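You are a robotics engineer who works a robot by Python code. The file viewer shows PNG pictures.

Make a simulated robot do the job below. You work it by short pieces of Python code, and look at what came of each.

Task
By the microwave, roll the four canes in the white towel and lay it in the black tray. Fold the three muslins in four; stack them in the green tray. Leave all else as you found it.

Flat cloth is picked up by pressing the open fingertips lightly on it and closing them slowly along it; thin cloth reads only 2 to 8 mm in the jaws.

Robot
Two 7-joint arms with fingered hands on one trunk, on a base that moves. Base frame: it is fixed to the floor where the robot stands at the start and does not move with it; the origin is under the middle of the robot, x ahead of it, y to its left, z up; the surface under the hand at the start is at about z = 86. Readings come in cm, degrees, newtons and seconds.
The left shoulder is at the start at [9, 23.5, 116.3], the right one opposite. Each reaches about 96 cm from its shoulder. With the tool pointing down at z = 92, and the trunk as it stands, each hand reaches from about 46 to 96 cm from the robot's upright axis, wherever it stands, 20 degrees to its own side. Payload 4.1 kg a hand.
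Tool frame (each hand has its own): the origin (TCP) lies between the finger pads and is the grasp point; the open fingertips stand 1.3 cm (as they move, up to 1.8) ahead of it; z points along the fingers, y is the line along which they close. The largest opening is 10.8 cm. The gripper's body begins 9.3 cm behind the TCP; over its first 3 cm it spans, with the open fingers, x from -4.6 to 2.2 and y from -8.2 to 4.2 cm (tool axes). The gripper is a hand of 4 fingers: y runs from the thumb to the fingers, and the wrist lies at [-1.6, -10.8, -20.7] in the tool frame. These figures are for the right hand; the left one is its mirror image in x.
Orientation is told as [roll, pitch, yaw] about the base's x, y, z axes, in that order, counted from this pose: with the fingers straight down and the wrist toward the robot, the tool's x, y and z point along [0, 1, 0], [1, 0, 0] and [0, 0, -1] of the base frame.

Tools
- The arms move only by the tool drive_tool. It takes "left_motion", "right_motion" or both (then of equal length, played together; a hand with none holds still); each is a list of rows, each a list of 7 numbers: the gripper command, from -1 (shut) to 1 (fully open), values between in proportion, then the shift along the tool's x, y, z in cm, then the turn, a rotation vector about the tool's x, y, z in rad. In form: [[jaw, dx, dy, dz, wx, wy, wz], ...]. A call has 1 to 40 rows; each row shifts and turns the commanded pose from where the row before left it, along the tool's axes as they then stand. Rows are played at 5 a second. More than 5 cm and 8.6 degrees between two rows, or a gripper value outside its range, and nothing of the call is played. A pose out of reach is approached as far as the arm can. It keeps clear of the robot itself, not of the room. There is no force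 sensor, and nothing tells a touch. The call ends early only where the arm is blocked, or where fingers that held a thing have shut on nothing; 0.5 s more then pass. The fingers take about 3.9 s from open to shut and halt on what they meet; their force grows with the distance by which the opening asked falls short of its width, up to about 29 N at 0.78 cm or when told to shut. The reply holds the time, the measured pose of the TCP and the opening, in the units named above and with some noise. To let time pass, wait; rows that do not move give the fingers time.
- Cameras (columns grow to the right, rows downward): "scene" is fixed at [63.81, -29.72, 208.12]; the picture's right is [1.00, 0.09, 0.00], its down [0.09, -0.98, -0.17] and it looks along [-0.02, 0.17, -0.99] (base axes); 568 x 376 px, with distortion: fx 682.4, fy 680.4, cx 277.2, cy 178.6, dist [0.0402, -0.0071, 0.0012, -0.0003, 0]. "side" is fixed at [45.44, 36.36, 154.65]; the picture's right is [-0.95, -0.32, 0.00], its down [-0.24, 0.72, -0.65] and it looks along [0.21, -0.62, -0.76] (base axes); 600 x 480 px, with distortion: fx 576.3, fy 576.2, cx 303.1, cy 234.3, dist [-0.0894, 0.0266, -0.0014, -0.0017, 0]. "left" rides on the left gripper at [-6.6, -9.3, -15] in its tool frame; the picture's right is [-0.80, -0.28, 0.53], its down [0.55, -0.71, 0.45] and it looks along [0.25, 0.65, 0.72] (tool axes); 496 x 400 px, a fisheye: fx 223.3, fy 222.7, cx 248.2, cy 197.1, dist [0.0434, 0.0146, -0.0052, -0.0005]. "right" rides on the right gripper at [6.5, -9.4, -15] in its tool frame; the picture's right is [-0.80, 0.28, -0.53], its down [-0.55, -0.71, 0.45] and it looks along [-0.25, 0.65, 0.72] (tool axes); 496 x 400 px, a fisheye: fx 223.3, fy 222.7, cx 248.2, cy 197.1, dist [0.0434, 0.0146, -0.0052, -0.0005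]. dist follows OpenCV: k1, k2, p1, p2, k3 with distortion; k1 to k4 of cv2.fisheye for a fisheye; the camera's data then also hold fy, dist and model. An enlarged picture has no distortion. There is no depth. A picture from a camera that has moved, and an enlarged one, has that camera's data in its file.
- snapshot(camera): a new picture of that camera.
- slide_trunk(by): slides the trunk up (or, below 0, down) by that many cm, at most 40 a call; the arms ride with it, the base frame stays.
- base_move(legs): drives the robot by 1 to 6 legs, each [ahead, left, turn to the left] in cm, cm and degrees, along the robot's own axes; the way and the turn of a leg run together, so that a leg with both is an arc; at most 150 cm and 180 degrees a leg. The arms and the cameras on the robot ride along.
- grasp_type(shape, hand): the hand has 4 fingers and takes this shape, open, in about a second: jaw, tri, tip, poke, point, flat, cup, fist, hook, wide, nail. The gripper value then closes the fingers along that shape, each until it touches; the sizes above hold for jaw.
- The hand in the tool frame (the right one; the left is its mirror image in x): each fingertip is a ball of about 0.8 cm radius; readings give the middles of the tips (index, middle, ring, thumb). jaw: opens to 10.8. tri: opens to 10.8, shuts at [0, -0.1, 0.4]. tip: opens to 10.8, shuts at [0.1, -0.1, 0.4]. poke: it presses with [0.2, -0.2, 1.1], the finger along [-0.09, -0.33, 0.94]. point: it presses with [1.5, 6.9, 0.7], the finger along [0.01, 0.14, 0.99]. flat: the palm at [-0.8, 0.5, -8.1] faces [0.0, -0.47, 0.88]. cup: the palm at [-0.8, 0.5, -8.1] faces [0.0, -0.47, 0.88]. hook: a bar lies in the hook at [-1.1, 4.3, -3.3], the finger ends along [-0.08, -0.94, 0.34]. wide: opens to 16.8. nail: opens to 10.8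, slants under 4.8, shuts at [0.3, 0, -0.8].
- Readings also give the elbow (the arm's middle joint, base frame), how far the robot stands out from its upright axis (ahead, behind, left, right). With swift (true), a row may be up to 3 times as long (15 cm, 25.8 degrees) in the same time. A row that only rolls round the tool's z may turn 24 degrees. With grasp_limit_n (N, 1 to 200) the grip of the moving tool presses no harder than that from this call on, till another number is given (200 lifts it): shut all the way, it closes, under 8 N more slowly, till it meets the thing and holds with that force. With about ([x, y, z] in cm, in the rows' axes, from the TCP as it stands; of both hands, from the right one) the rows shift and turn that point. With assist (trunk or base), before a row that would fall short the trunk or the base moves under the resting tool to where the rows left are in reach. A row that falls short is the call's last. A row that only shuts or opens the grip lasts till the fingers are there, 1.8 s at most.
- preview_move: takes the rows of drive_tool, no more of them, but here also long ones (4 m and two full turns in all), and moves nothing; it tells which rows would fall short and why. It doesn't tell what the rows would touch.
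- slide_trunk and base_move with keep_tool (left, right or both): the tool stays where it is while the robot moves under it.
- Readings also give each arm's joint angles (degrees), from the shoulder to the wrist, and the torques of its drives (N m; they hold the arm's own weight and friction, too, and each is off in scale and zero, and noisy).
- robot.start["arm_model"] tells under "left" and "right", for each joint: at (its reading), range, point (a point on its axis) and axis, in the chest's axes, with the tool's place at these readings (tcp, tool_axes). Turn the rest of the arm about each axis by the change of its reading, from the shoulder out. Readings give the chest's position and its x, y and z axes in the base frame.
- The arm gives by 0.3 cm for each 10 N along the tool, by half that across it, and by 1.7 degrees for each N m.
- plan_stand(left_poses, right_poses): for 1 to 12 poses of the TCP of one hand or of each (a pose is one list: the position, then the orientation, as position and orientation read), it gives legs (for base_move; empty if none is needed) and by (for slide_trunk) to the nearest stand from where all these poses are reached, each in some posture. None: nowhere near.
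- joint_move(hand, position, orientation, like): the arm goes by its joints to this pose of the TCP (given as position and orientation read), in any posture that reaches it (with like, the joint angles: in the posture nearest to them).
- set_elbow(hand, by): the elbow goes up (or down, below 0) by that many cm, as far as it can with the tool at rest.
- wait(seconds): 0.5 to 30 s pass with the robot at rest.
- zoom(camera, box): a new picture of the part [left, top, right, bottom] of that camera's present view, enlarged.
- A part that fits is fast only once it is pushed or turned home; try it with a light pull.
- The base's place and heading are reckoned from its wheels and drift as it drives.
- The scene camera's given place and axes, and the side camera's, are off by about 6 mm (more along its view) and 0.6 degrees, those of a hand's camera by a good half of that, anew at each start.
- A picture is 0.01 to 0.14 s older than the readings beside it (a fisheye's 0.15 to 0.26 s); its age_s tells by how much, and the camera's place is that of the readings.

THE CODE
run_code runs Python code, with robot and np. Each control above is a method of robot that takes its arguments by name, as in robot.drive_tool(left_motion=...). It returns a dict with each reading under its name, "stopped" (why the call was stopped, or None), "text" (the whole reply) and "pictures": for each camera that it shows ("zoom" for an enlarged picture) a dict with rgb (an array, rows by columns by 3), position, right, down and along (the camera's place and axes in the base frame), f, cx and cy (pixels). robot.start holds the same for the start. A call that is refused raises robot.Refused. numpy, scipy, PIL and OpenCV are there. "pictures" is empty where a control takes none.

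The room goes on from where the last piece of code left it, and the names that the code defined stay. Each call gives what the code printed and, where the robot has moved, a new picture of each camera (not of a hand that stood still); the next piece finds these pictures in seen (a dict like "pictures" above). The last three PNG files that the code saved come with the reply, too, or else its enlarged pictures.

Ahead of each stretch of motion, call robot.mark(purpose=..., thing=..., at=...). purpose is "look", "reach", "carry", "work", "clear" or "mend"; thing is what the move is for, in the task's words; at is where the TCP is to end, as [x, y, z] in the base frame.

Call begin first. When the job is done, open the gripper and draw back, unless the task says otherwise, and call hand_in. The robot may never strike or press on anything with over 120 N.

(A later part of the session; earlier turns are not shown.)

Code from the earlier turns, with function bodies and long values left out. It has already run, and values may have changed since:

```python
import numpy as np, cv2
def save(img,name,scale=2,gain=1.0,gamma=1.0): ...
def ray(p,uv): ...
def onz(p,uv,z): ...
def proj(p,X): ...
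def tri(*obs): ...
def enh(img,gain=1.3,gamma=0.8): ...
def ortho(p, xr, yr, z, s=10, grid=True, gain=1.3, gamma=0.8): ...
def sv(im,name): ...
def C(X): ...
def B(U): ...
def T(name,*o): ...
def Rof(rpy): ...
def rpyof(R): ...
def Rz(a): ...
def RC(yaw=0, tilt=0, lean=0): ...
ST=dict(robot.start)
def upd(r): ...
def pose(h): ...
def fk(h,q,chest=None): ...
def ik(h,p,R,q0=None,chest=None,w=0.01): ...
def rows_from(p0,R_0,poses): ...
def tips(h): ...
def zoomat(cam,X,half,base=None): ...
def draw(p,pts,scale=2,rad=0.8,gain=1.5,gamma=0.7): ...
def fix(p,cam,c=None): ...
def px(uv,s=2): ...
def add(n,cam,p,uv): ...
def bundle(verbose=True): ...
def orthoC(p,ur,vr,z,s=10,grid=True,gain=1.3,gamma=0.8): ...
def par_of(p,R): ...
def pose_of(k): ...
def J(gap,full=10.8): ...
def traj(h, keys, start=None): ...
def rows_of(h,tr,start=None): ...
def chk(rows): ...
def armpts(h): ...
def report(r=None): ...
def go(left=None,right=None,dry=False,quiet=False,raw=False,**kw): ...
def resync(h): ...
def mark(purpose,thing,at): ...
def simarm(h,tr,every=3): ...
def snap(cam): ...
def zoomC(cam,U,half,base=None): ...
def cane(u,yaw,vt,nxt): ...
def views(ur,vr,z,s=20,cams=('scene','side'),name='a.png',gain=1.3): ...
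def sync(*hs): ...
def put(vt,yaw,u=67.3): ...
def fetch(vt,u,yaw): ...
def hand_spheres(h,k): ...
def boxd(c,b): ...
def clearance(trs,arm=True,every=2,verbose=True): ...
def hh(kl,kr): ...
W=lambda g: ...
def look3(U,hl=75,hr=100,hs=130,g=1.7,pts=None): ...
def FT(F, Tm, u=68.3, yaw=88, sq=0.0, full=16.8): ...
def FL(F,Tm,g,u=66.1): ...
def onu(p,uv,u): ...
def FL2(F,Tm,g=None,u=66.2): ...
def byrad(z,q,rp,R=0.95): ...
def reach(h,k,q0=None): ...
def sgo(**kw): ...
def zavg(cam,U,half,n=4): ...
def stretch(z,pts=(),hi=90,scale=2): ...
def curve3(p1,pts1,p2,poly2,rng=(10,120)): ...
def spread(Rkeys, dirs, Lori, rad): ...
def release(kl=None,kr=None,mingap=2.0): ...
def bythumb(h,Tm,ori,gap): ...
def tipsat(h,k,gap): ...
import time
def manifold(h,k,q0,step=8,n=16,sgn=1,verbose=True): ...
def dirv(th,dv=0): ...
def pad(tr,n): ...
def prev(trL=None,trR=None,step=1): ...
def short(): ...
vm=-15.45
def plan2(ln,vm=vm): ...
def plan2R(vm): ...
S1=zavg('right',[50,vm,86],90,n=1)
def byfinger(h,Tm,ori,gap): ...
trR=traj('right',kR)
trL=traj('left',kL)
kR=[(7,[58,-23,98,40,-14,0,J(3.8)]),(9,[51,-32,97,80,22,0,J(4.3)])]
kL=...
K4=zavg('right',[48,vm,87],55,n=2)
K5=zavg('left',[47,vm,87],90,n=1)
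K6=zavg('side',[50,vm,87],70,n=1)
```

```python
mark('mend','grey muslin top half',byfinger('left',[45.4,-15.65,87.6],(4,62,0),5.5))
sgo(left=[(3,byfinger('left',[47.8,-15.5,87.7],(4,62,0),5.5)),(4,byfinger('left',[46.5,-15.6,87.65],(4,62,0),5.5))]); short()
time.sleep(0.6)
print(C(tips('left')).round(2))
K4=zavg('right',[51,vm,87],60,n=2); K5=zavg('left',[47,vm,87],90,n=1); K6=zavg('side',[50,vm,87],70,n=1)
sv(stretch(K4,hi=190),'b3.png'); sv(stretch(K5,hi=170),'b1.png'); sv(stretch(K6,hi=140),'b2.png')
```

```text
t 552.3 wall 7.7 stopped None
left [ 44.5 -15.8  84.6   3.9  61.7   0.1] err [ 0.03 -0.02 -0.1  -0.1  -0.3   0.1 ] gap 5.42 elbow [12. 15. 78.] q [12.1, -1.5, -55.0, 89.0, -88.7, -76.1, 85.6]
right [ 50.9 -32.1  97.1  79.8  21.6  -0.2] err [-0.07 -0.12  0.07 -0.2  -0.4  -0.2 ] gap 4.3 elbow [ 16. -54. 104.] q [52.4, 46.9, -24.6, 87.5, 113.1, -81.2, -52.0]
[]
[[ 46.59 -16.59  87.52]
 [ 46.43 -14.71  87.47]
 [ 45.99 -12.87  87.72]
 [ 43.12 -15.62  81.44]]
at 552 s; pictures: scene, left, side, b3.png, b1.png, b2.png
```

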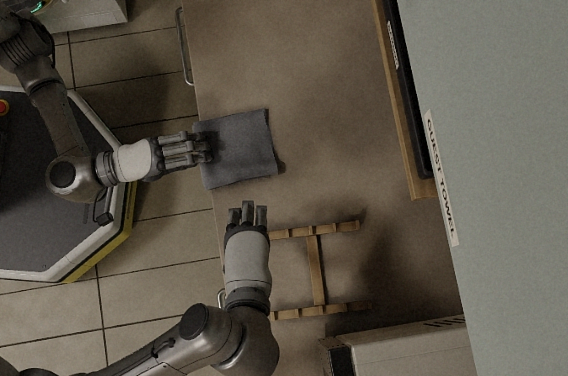

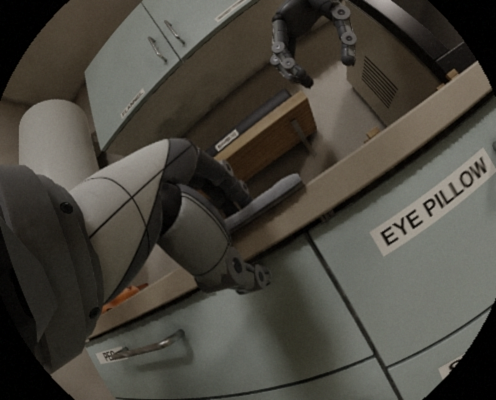

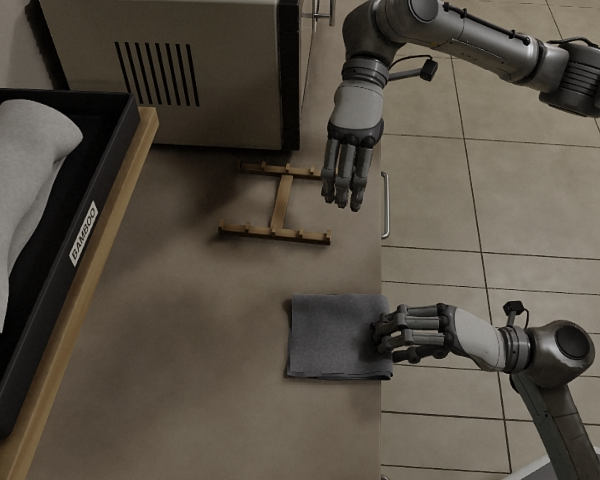

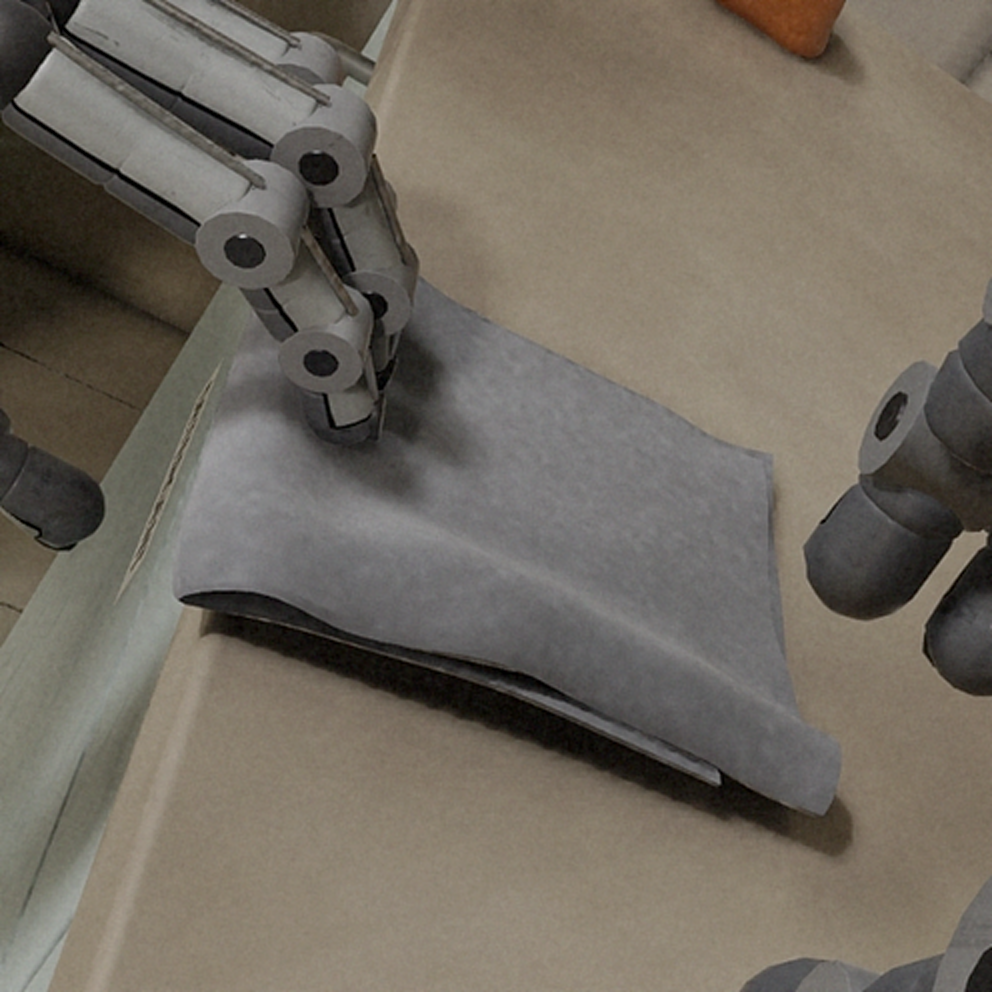

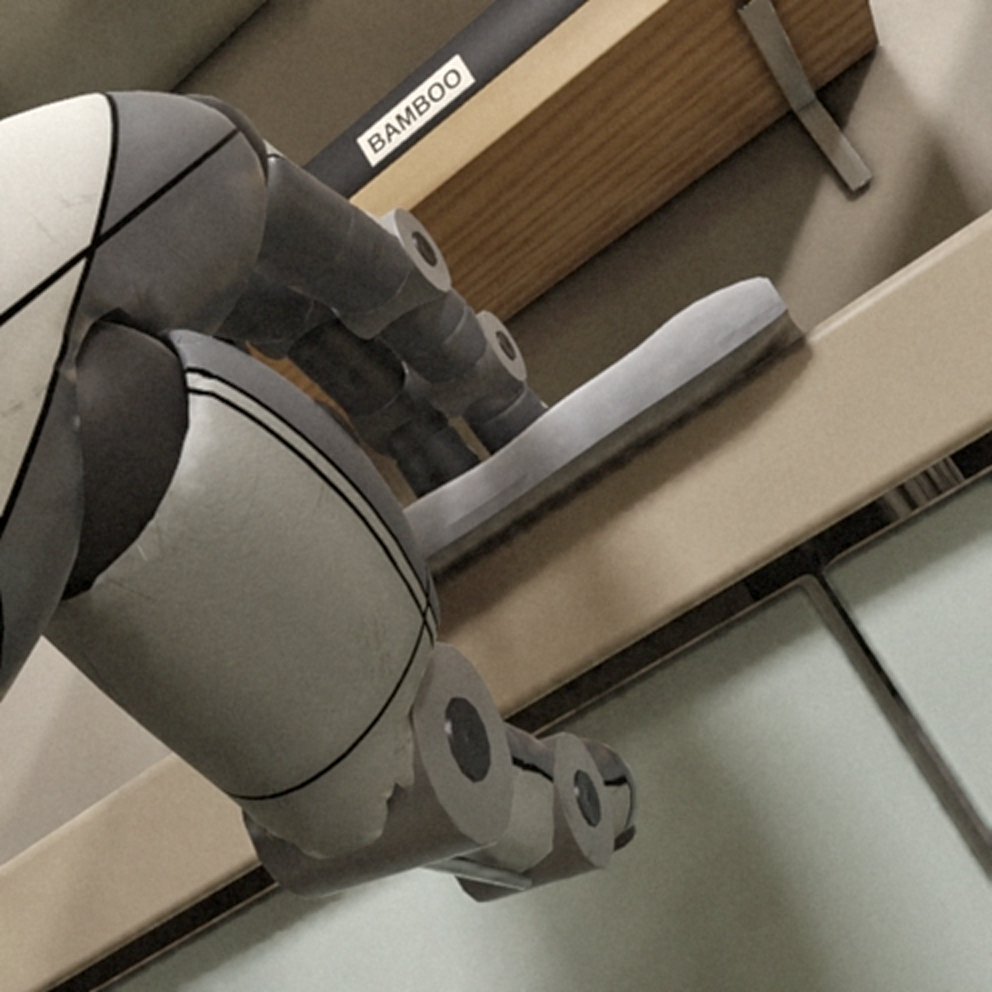

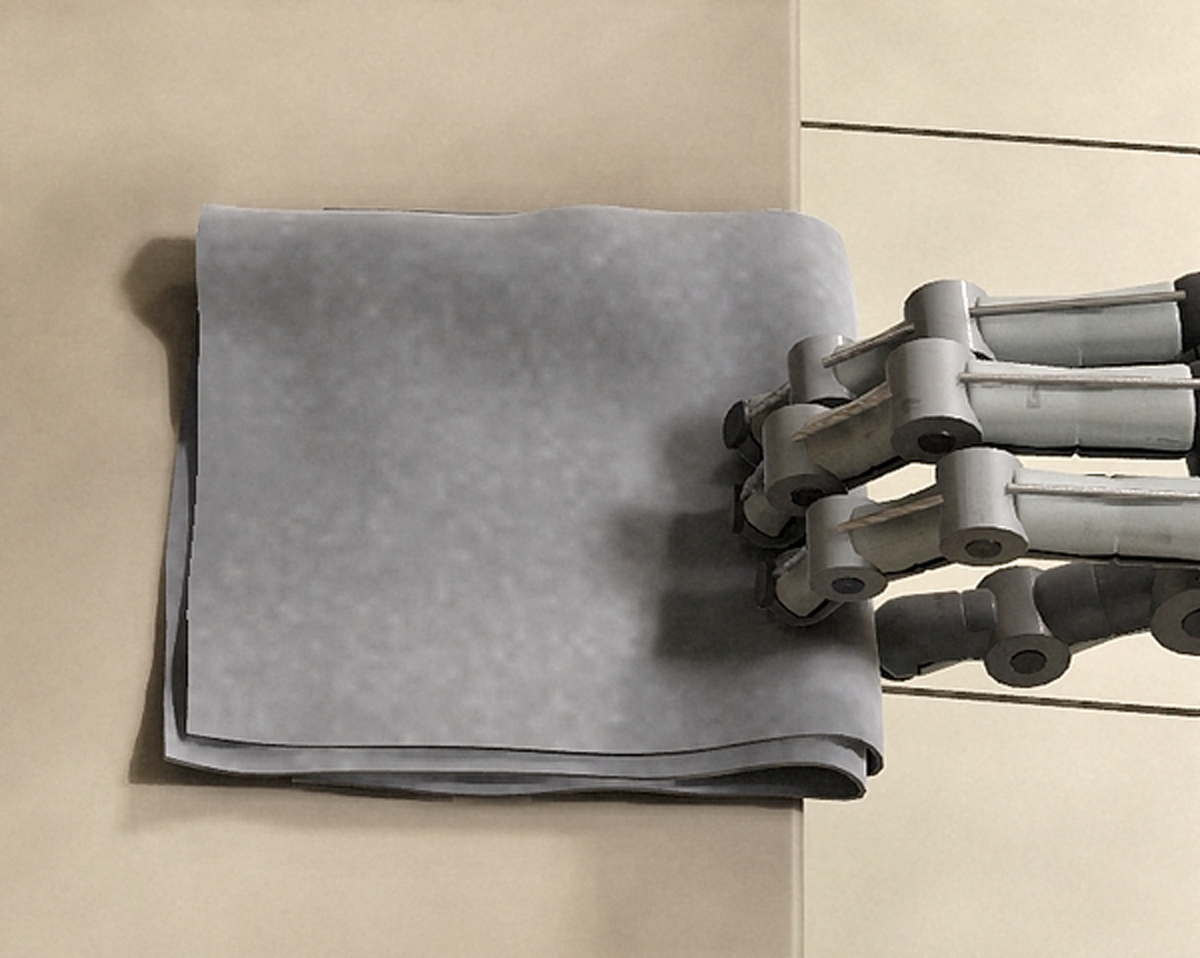

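```python
mark('reach','grey muslin packet',byfinger('left',[45.0,-15.7,87.3],(4,62,0),5.5))
sgo(left=[(3,byfinger('left',[45.75,-15.65,87.55],(4,63,0),5.3)),(3,byfinger('left',[45.0,-15.7,87.3],(4,66,0),4.6))]); short()
time.sleep(0.6)
print(C(tips('left')).round(2))
K4=zavg('right',[49,vm,87],60,n=2); K5=zavg('left',[45,vm,86],70,n=1); K6=zavg('side',[50,vm,87],70,n=1)
sv(stretch(K4,hi=190),'b3.png'); sv(stretch(K5,hi=170),'b1.png'); sv(stretch(K6,hi=140),'b2.png')
```

```text
t 553.9 wall 8.7 stopped None
left [ 43.4 -15.9  84.5   3.9  65.7   0.2] err [ 0.02 -0.04 -0.13 -0.1  -0.3   0.2 ] gap 4.63 elbow [12. 16. 78.] q [12.1, -0.6, -56.9, 87.2, -92.9, -77.8, 89.1]
right [ 50.9 -32.1  97.1  79.8  21.6  -0.2] err [-0.06 -0.11  0.07 -0.2  -0.4  -0.2 ] gap 4.3 elbow [ 16. -54. 104.] q [52.4, 46.9, -24.6, 87.5, 113.1, -81.2, -52.0]
[]
[[ 45.06 -16.63  87.19]
 [ 44.87 -14.82  87.09]
 [ 44.5  -12.93  87.38]
 [ 42.38 -15.57  81.59]]
at 554 s; pictures: scene, left, side, b3.png, b1.png, b2.png
```

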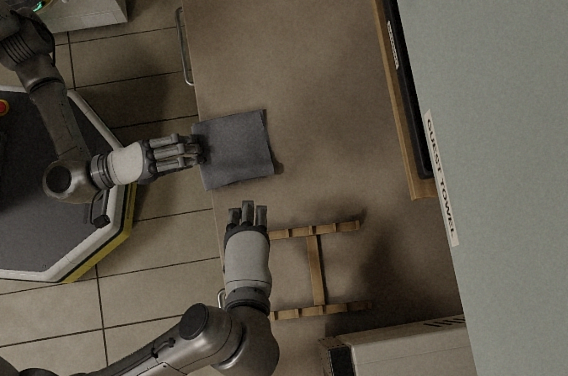

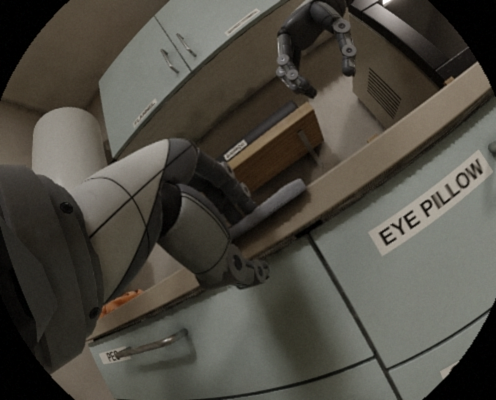

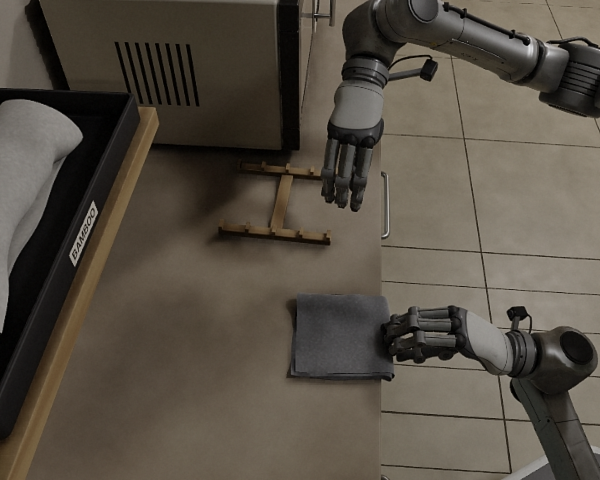

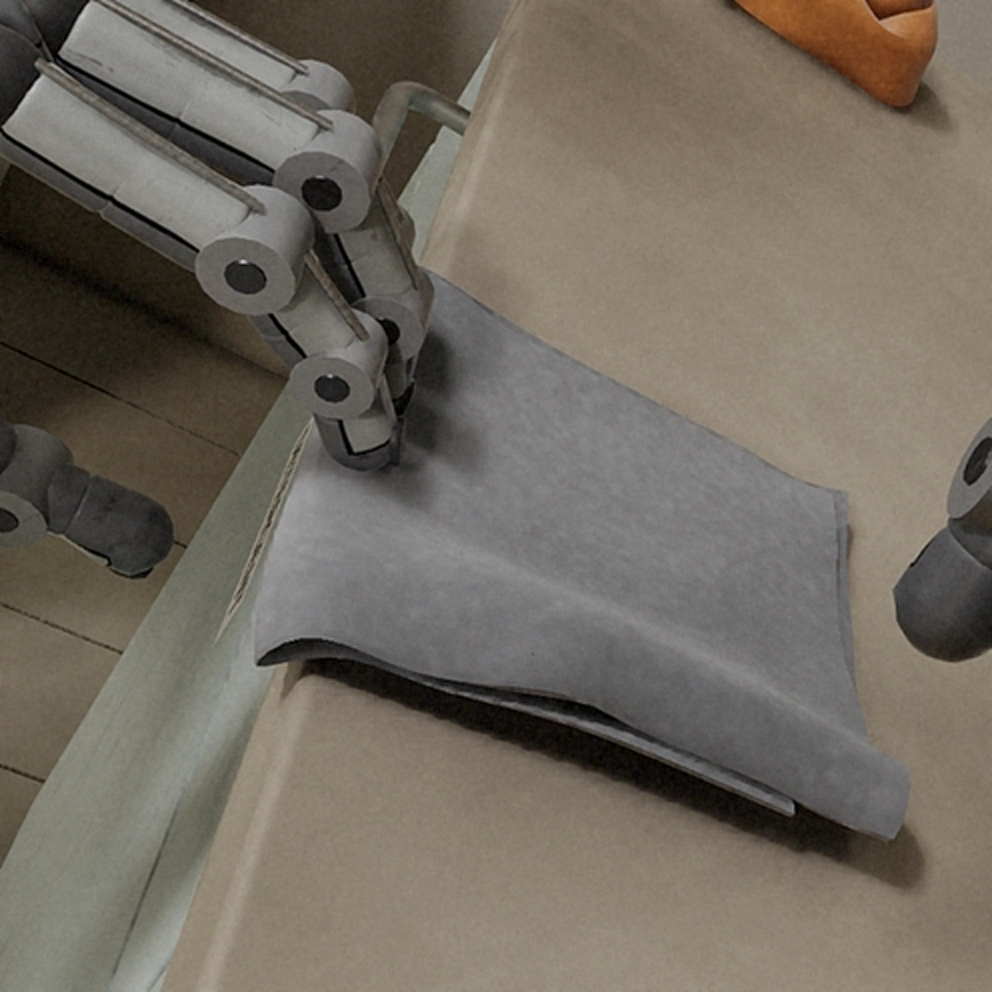

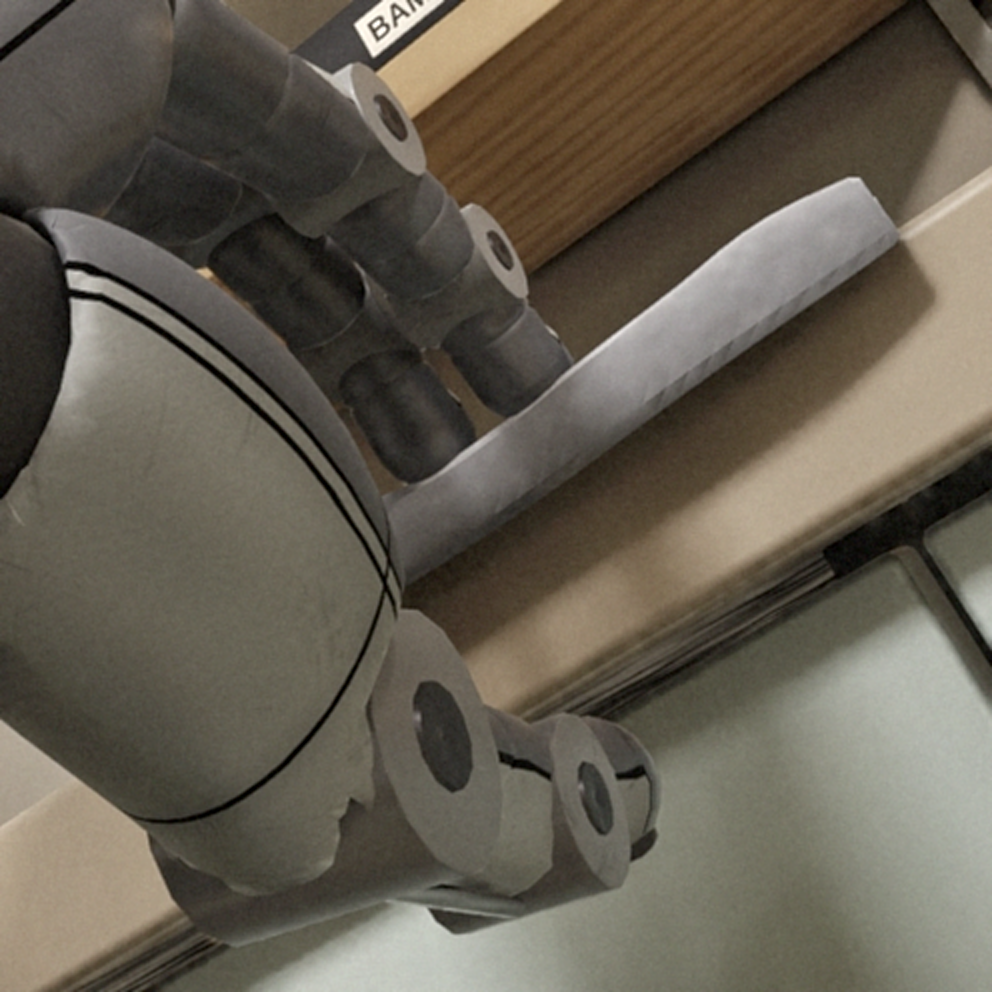

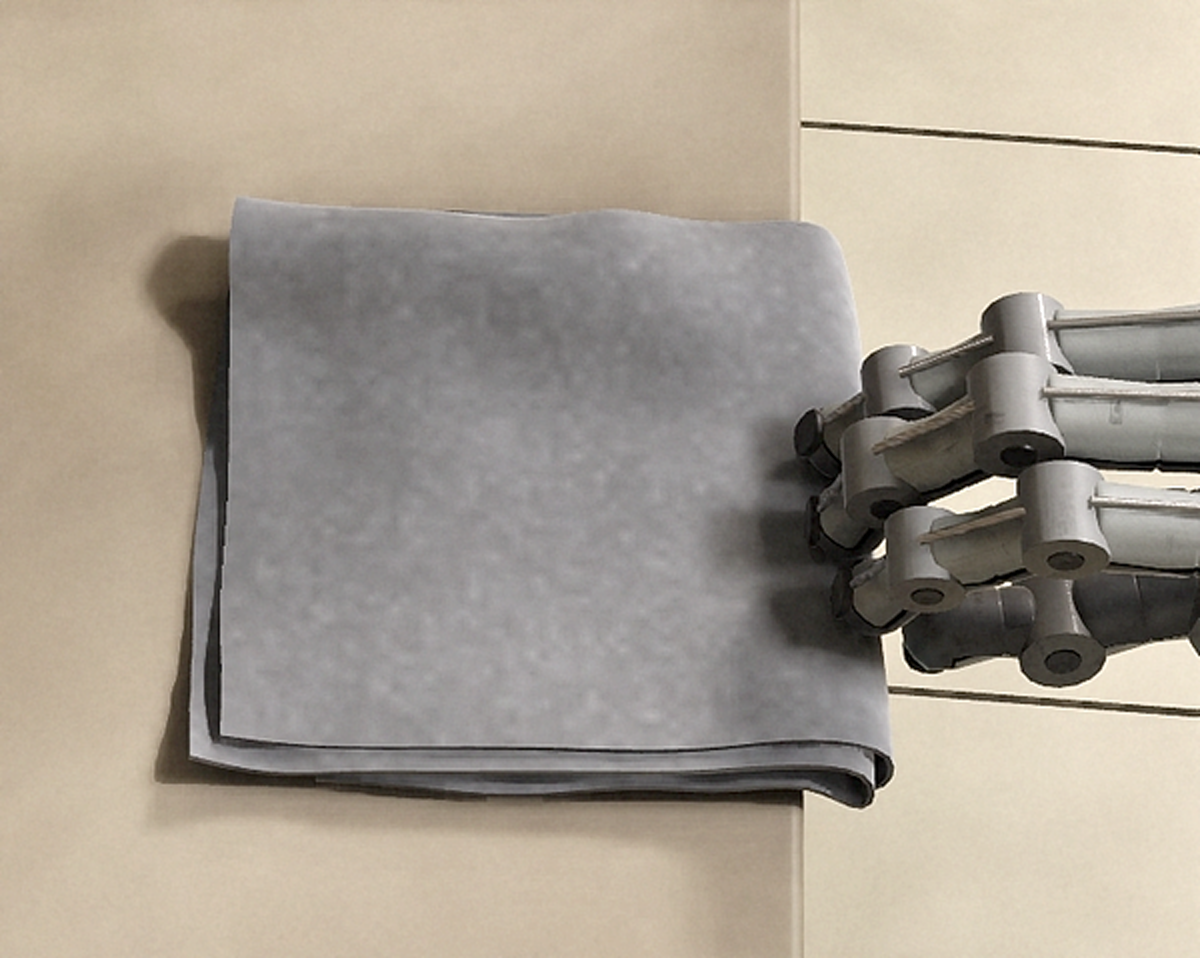

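```python
kL=[(3,byfinger('left',[46.0,-15.6,88.8],(3,60,0),5.5)),(3,byfinger('left',[48.3,-15.5,88.3],(3,58,0),5.5)),(2,byfinger('left',[48.4,-15.5,87.4],(3,58,0),5.5)),(4,byfinger('left',[46.9,-15.55,87.38],(3,58,0),5.5))]
trL=traj('left',kL)
for k in trL: print(tipsat('left',k,5.5)[[1,3]].round(1).tolist())
sgo(left=kL); short()
time.sleep(0.6)
print(C(tips('left')).round(2))
K4=zavg('right',[49,vm,87],60,n=2); K5=zavg('left',[45,vm,86],70,n=1); K6=zavg('side',[50,vm,87],70,n=1)
sv(stretch(K4,hi=190),'b3.png'); sv(stretch(K5,hi=170),'b1.png'); sv(stretch(K6,hi=140),'b2.png')
```

```text
[[45.2, -14.7, 88.0], [42.1, -15.6, 81.6]]
[[45.6, -14.6, 88.5], [42.2, -15.5, 82.3]]
[[45.9, -14.6, 88.8], [42.3, -15.5, 82.7]]
[[46.6, -14.6, 88.7], [42.9, -15.4, 82.6]]
[[47.6, -14.5, 88.5], [43.9, -15.4, 82.5]]
[[48.2, -14.5, 88.3], [44.4, -15.4, 82.3]]
[[48.3, -14.5, 87.8], [44.5, -15.4, 81.8]]
[[48.3, -14.5, 87.4], [44.5, -15.4, 81.4]]
[[48.1, -14.5, 87.4], [44.3, -15.4, 81.4]]
[[47.6, -14.5, 87.4], [43.8, -15.4, 81.4]]
[[47.0, -14.6, 87.4], [43.2, -15.4, 81.4]]
[[46.8, -14.6, 87.4], [43.0, -15.4, 81.4]]
t 556.6 wall 11.1 stopped None
left [ 44.6 -15.7  84.5   2.8  57.9   0.4] err [-0.04 -0.02 -0.08 -0.2  -0.1   0.4 ] gap 5.4 elbow [13. 16. 78.] q [13.5, -0.4, -56.5, 91.7, -82.4, -77.7, 82.1]
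right [ 50.9 -32.1  97.1  79.8  21.6  -0.2] err [-0.08 -0.11  0.07 -0.2  -0.4  -0.2 ] gap 4.3 elbow [ 16. -54. 104.] q [52.4, 46.9, -24.6, 87.5, 113.1, -81.2, -52.0]
[]
[[ 46.85 -16.47  87.28]
 [ 46.76 -14.65  87.3 ]
 [ 46.33 -12.8   87.54]
 [ 42.98 -15.55  81.4 ]]
at 557 s; pictures: scene, left, side, b3.png, b1.png, b2.png
```

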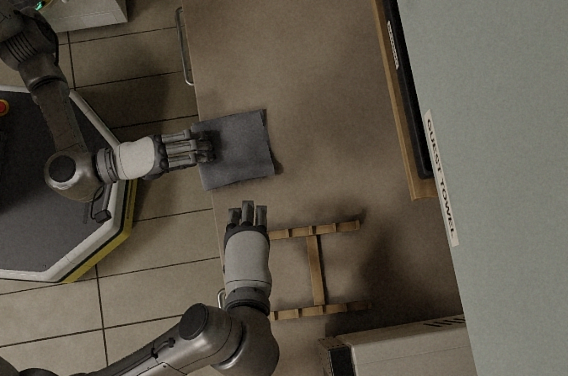

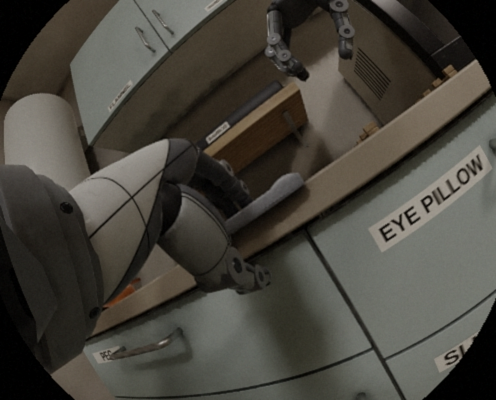

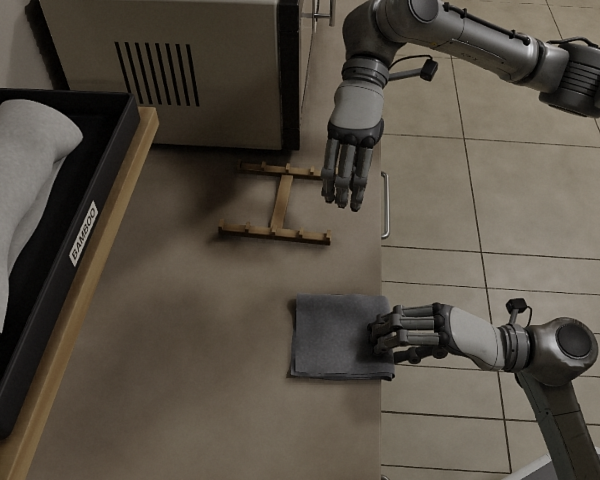

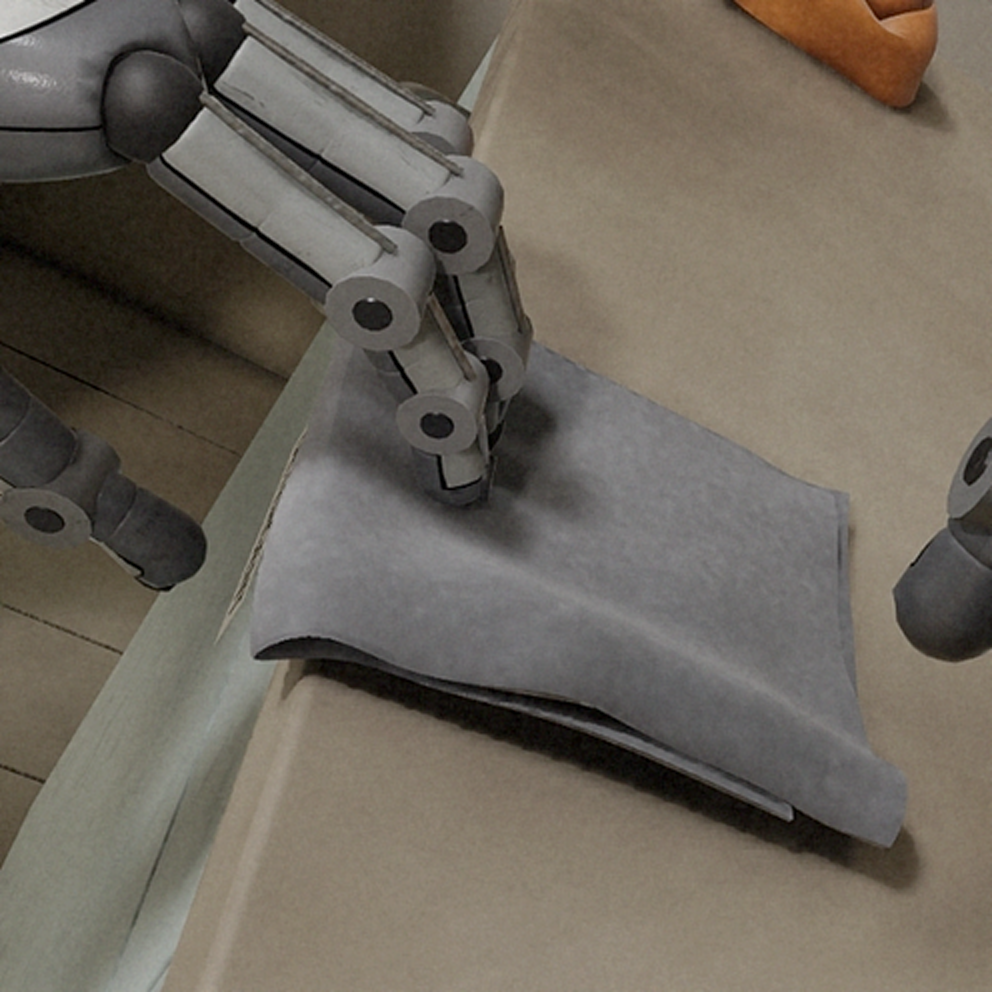

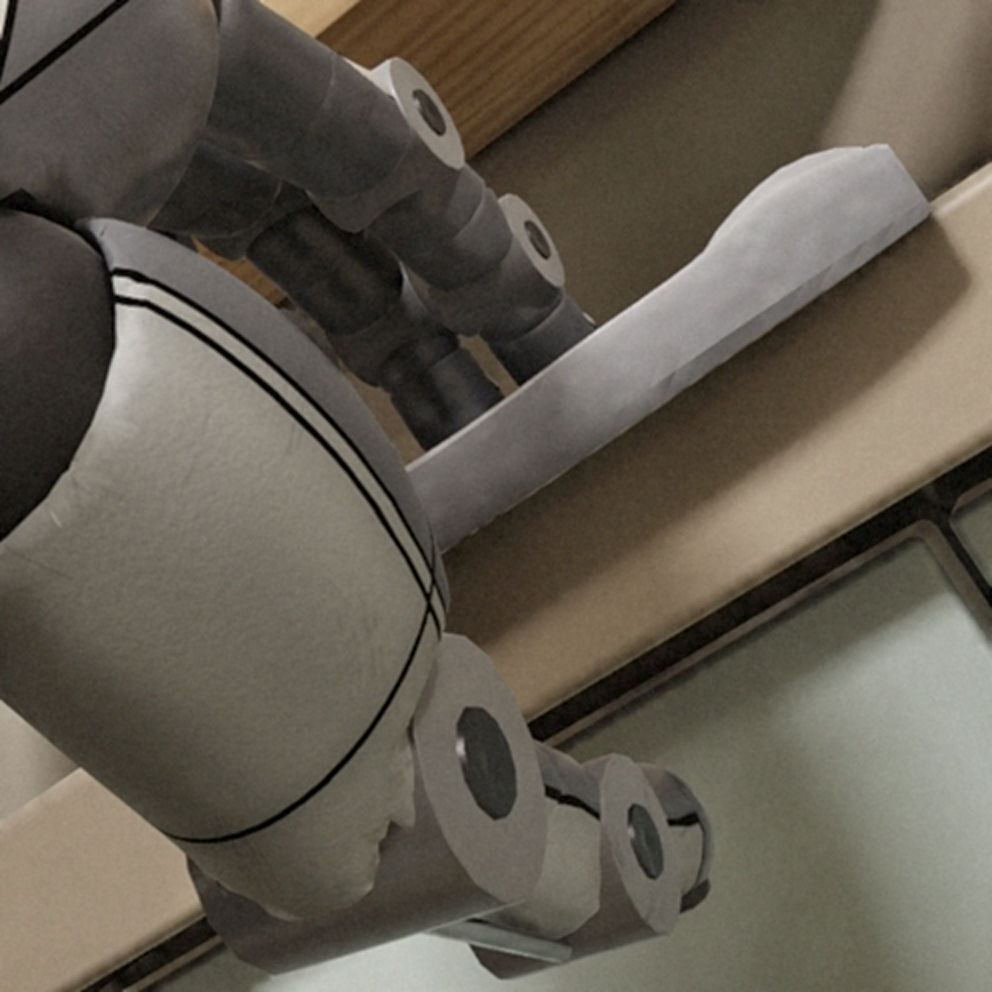

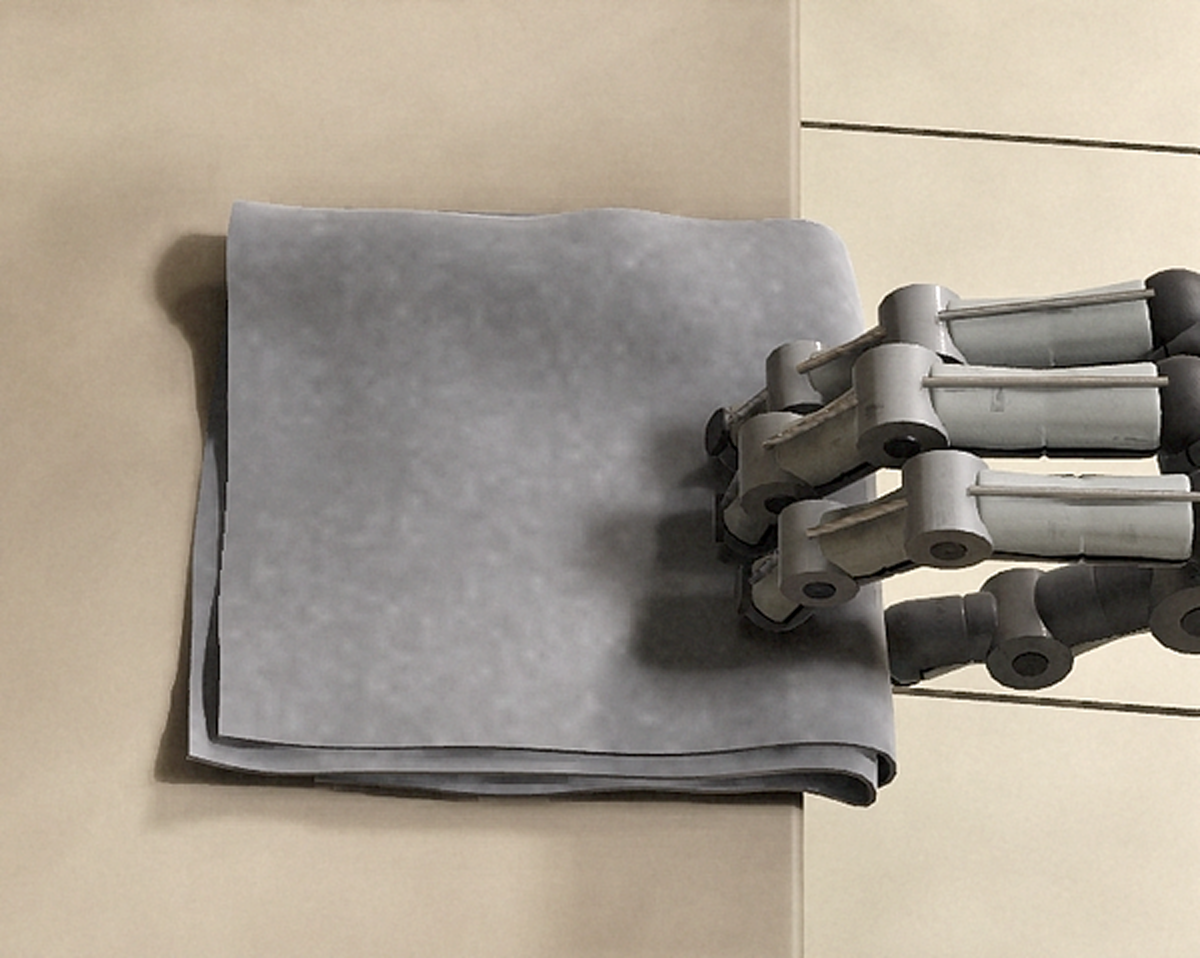

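```python
kL=[(2,byfinger('left',[47.6,-15.5,87.4],(3,58,0),5.5)),(2,byfinger('left',[47.6,-15.5,87.05],(3,58,0),5.5)),(4,byfinger('left',[46.2,-15.55,87.03],(3,58,0),5.5))]
sgo(left=kL); short()
time.sleep(0.6)
print(C(tips('left')).round(2), ST['left_joint torques'])
K4=zavg('right',[49,vm,87],60,n=2); K5=zavg('left',[45,vm,86],70,n=1); K6=zavg('side',[50,vm,87],70,n=1)
sv(stretch(K4,hi=190),'b3.png'); sv(stretch(K5,hi=170),'b1.png'); sv(stretch(K6,hi=140),'b2.png')
```

```text
t 558.7 wall 12.4 stopped None
left [ 43.9 -15.7  84.2   2.8  57.9   0.4] err [-0.05  0.   -0.07 -0.2  -0.1   0.4 ] gap 5.57 elbow [12. 16. 78.] q [12.7, -0.5, -57.1, 91.7, -83.2, -78.0, 82.5]
right [ 50.9 -32.1  97.1  79.8  21.6  -0.2] err [-0.08 -0.11  0.07 -0.2  -0.4  -0.2 ] gap 4.3 elbow [ 16. -54. 104.] q [52.4, 46.9, -24.6, 87.4, 113.1, -81.2, -52.0]
[]
[[ 46.21 -16.46  87.05]
 [ 46.17 -14.51  87.02]
 [ 45.62 -12.78  87.2 ]
 [ 42.28 -15.46  80.88]] [9.83, -7.54, 4.49, 6.53, -0.62, 0.1, 0.12]
at 559 s; pictures: scene, left, side, b3.png, b1.png, b2.png
```

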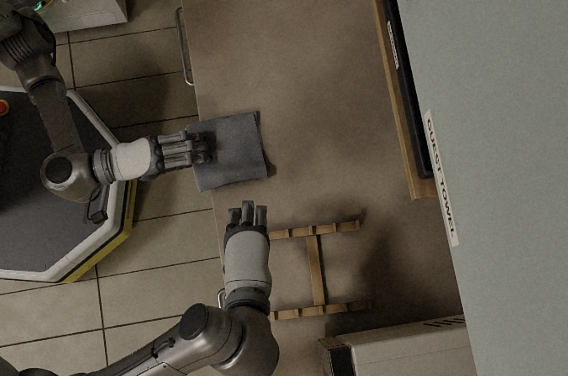

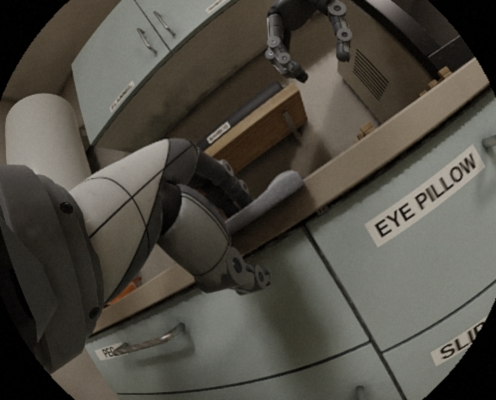

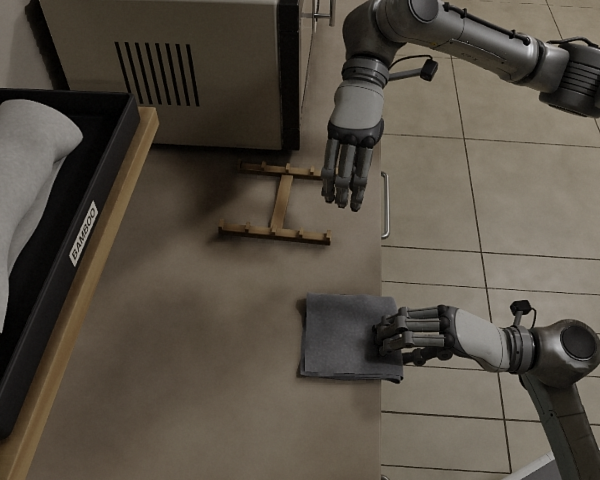

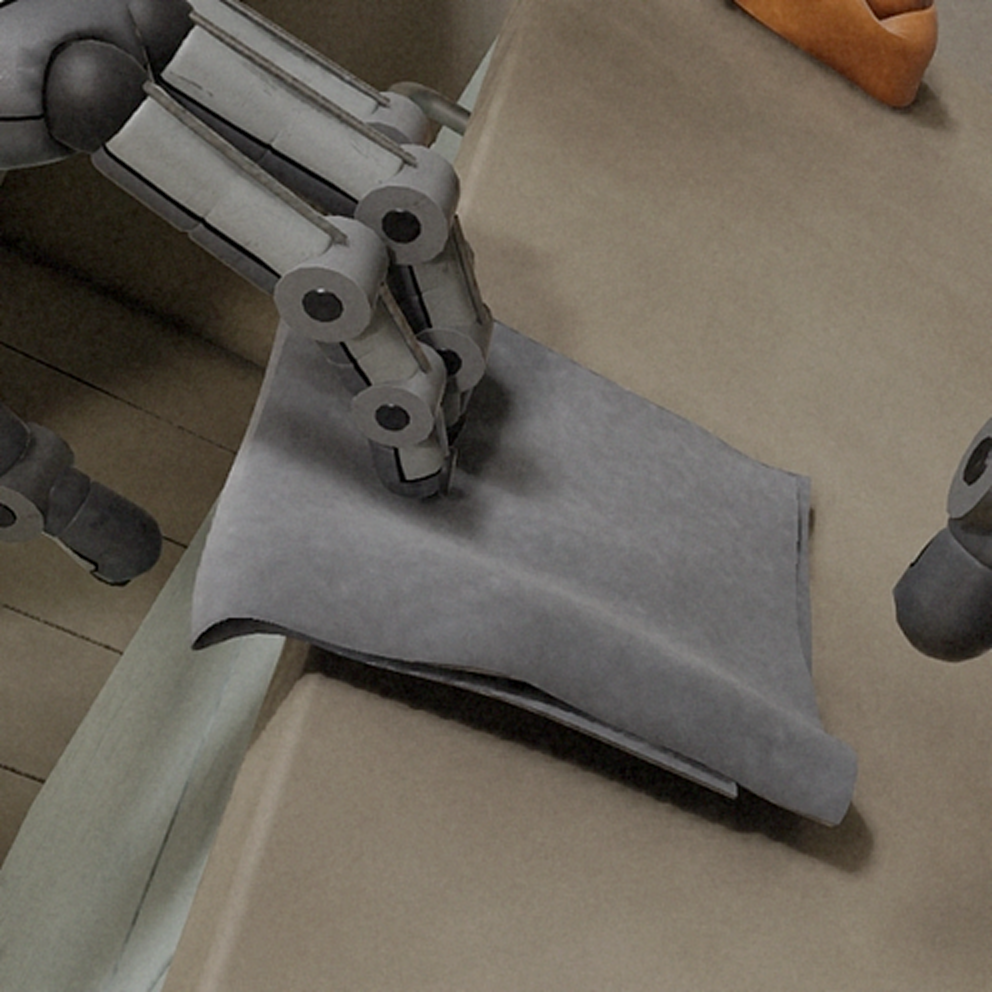

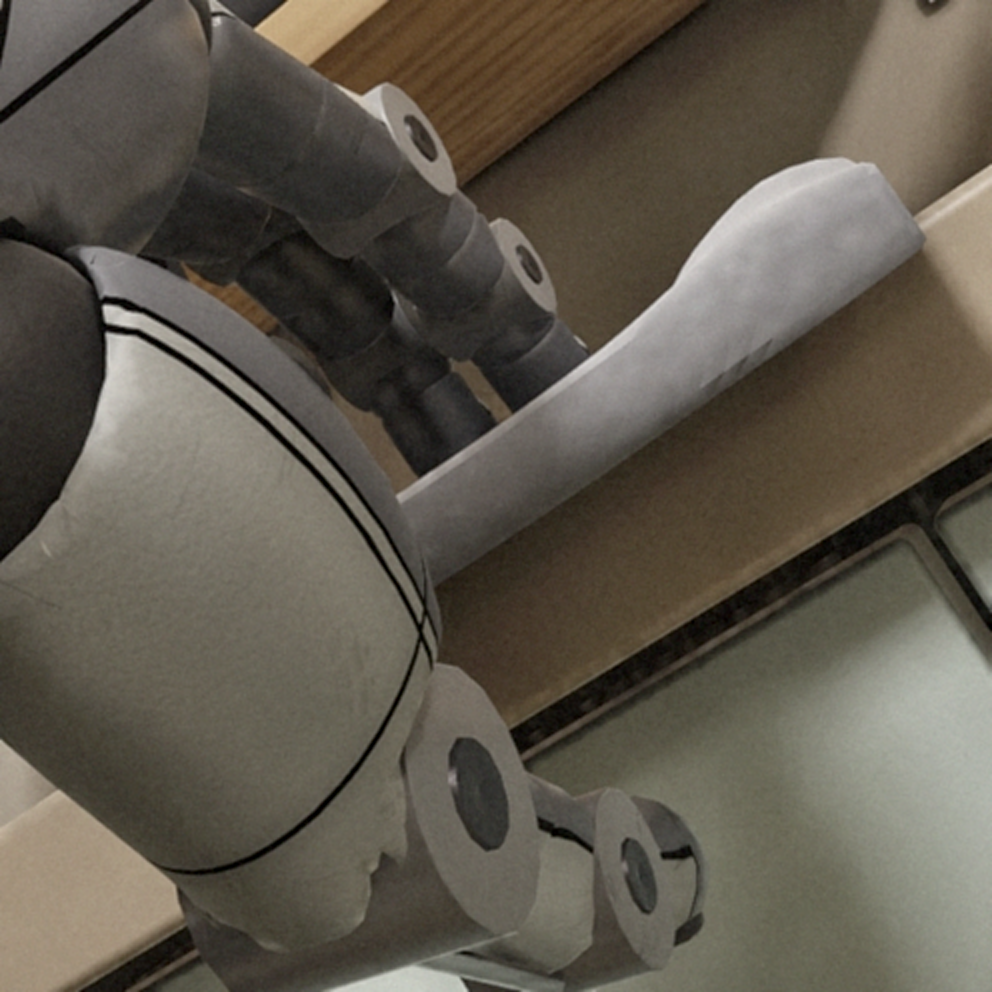

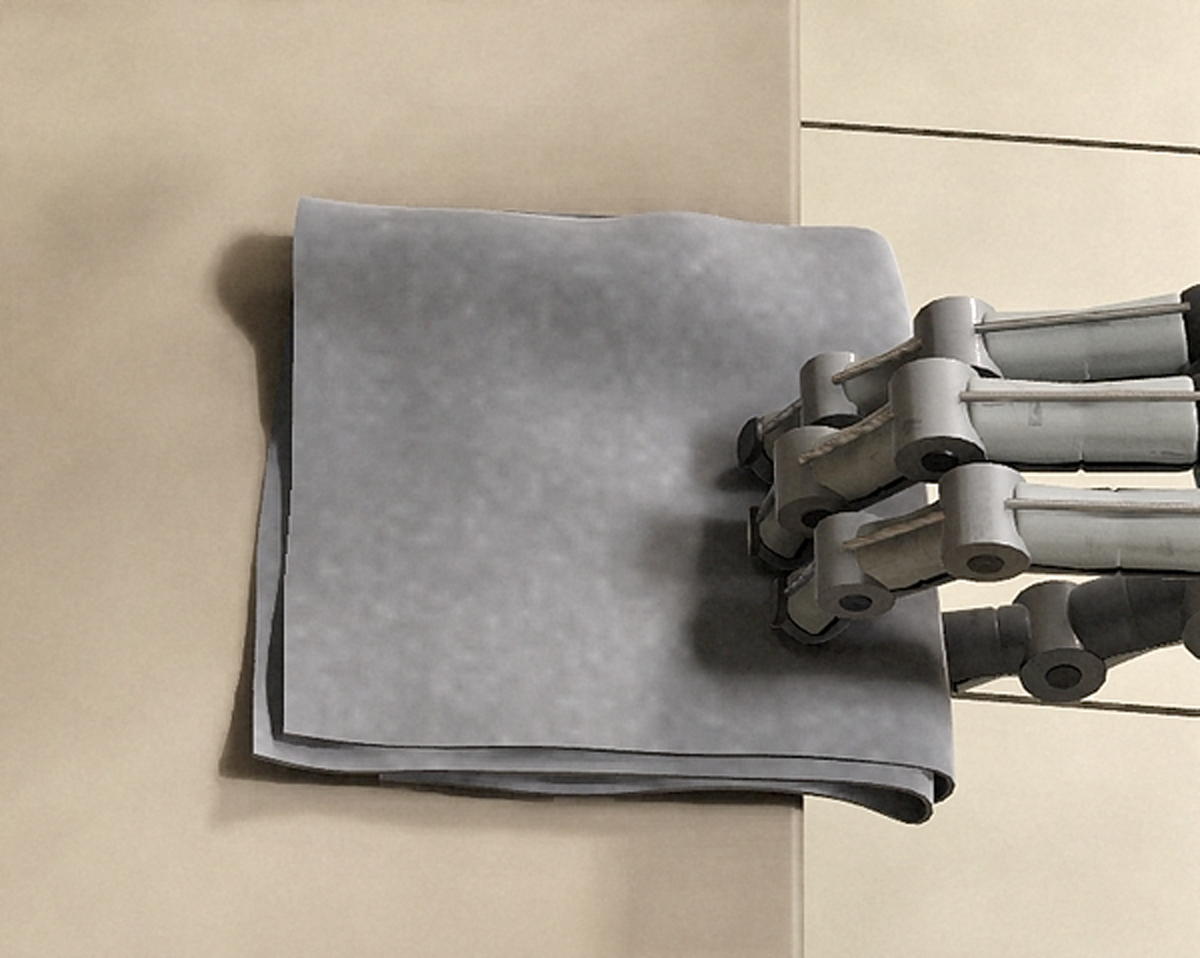

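```python
kL=[(5,byfinger('left',[46.15,-15.55,87.2],(3,58,0),3.0)),(4,byfinger('left',[46.0,-15.55,87.35],(3,55,0),1.0)),(2,byfinger('left',[45.8,-15.55,87.5],(3,53,0),0)),(3,byfinger('left',[45.75,-15.55,87.55],(3,53,0),0))]
trL=traj('left',kL)
for k in trL: print(tipsat('left',k,max(0,(k[6]+1)*5.4))[[1,3]].round(1).tolist())
sgo(left=kL,grasp_limit_n=12); short()
time.sleep(0.8)
print(C(tips('left')).round(2), ST['left_fingertips'])
K4=zavg('right',[47,vm,87],45,n=1); K5=zavg('left',[45,vm,86],60,n=1); K6=zavg('side',[50,vm,87],70,n=1)
sv(stretch(K4,hi=190),'b3.png'); sv(stretch(K5,hi=170),'b1.png'); sv(stretch(K6,hi=140),'b2.png')
```

```text
[[46.0, -14.6, 86.9], [42.5, -15.5, 81.3]]
[[46.0, -14.6, 86.9], [42.7, -15.5, 81.8]]
[[46.0, -14.6, 87.0], [43.0, -15.5, 82.3]]
[[46.1, -14.6, 87.1], [43.3, -15.5, 82.8]]
[[46.1, -14.6, 87.2], [43.6, -15.6, 83.3]]
[[46.0, -14.6, 87.2], [43.8, -15.6, 83.8]]
[[46.0, -14.6, 87.2], [44.0, -15.6, 84.3]]
[[46.0, -14.6, 87.3], [44.2, -15.6, 84.8]]
[[45.9, -14.6, 87.3], [44.4, -15.7, 85.2]]
[[45.8, -14.6, 87.4], [44.6, -15.7, 85.8]]
[[45.7, -14.6, 87.5], [44.7, -15.7, 86.2]]
[[45.7, -14.6, 87.5], [44.7, -15.7, 86.3]]
[[45.7, -14.6, 87.5], [44.7, -15.7, 86.3]]
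[[45.6, -14.6, 87.5], [44.7, -15.7, 86.3]]
t 562.0 wall 23.3 stopped None
left [ 44.9 -15.6  87.1   2.5  53.    0.7] err [-0.08 -0.06 -0.03 -0.5  -0.    0.7 ] gap 0.0 elbow [15. 15. 79.] q [17.5, -0.2, -57.9, 97.3, -73.3, -83.1, 74.3]
right [ 50.9 -32.1  97.1  79.8  21.6  -0.2] err [-0.06 -0.12  0.06 -0.2  -0.4  -0.2 ] gap 4.3 elbow [ 16. -54. 104.] q [52.4, 46.8, -24.7, 87.4, 113.0, -81.2, -52.1]
[]
[[ 45.62 -16.48  87.23]
 [ 45.46 -14.67  87.25]
 [ 44.89 -12.8   87.22]
 [ 44.49 -15.65  85.94]] [[-0.87, 0.52, 0.51], [0.94, 0.49, 0.46], [2.84, 0.17, 0.11], [0.01, -1.17, 0.43]]
at 562 s; pictures: scene, left, side, b3.png, b1.png, b2.png
```

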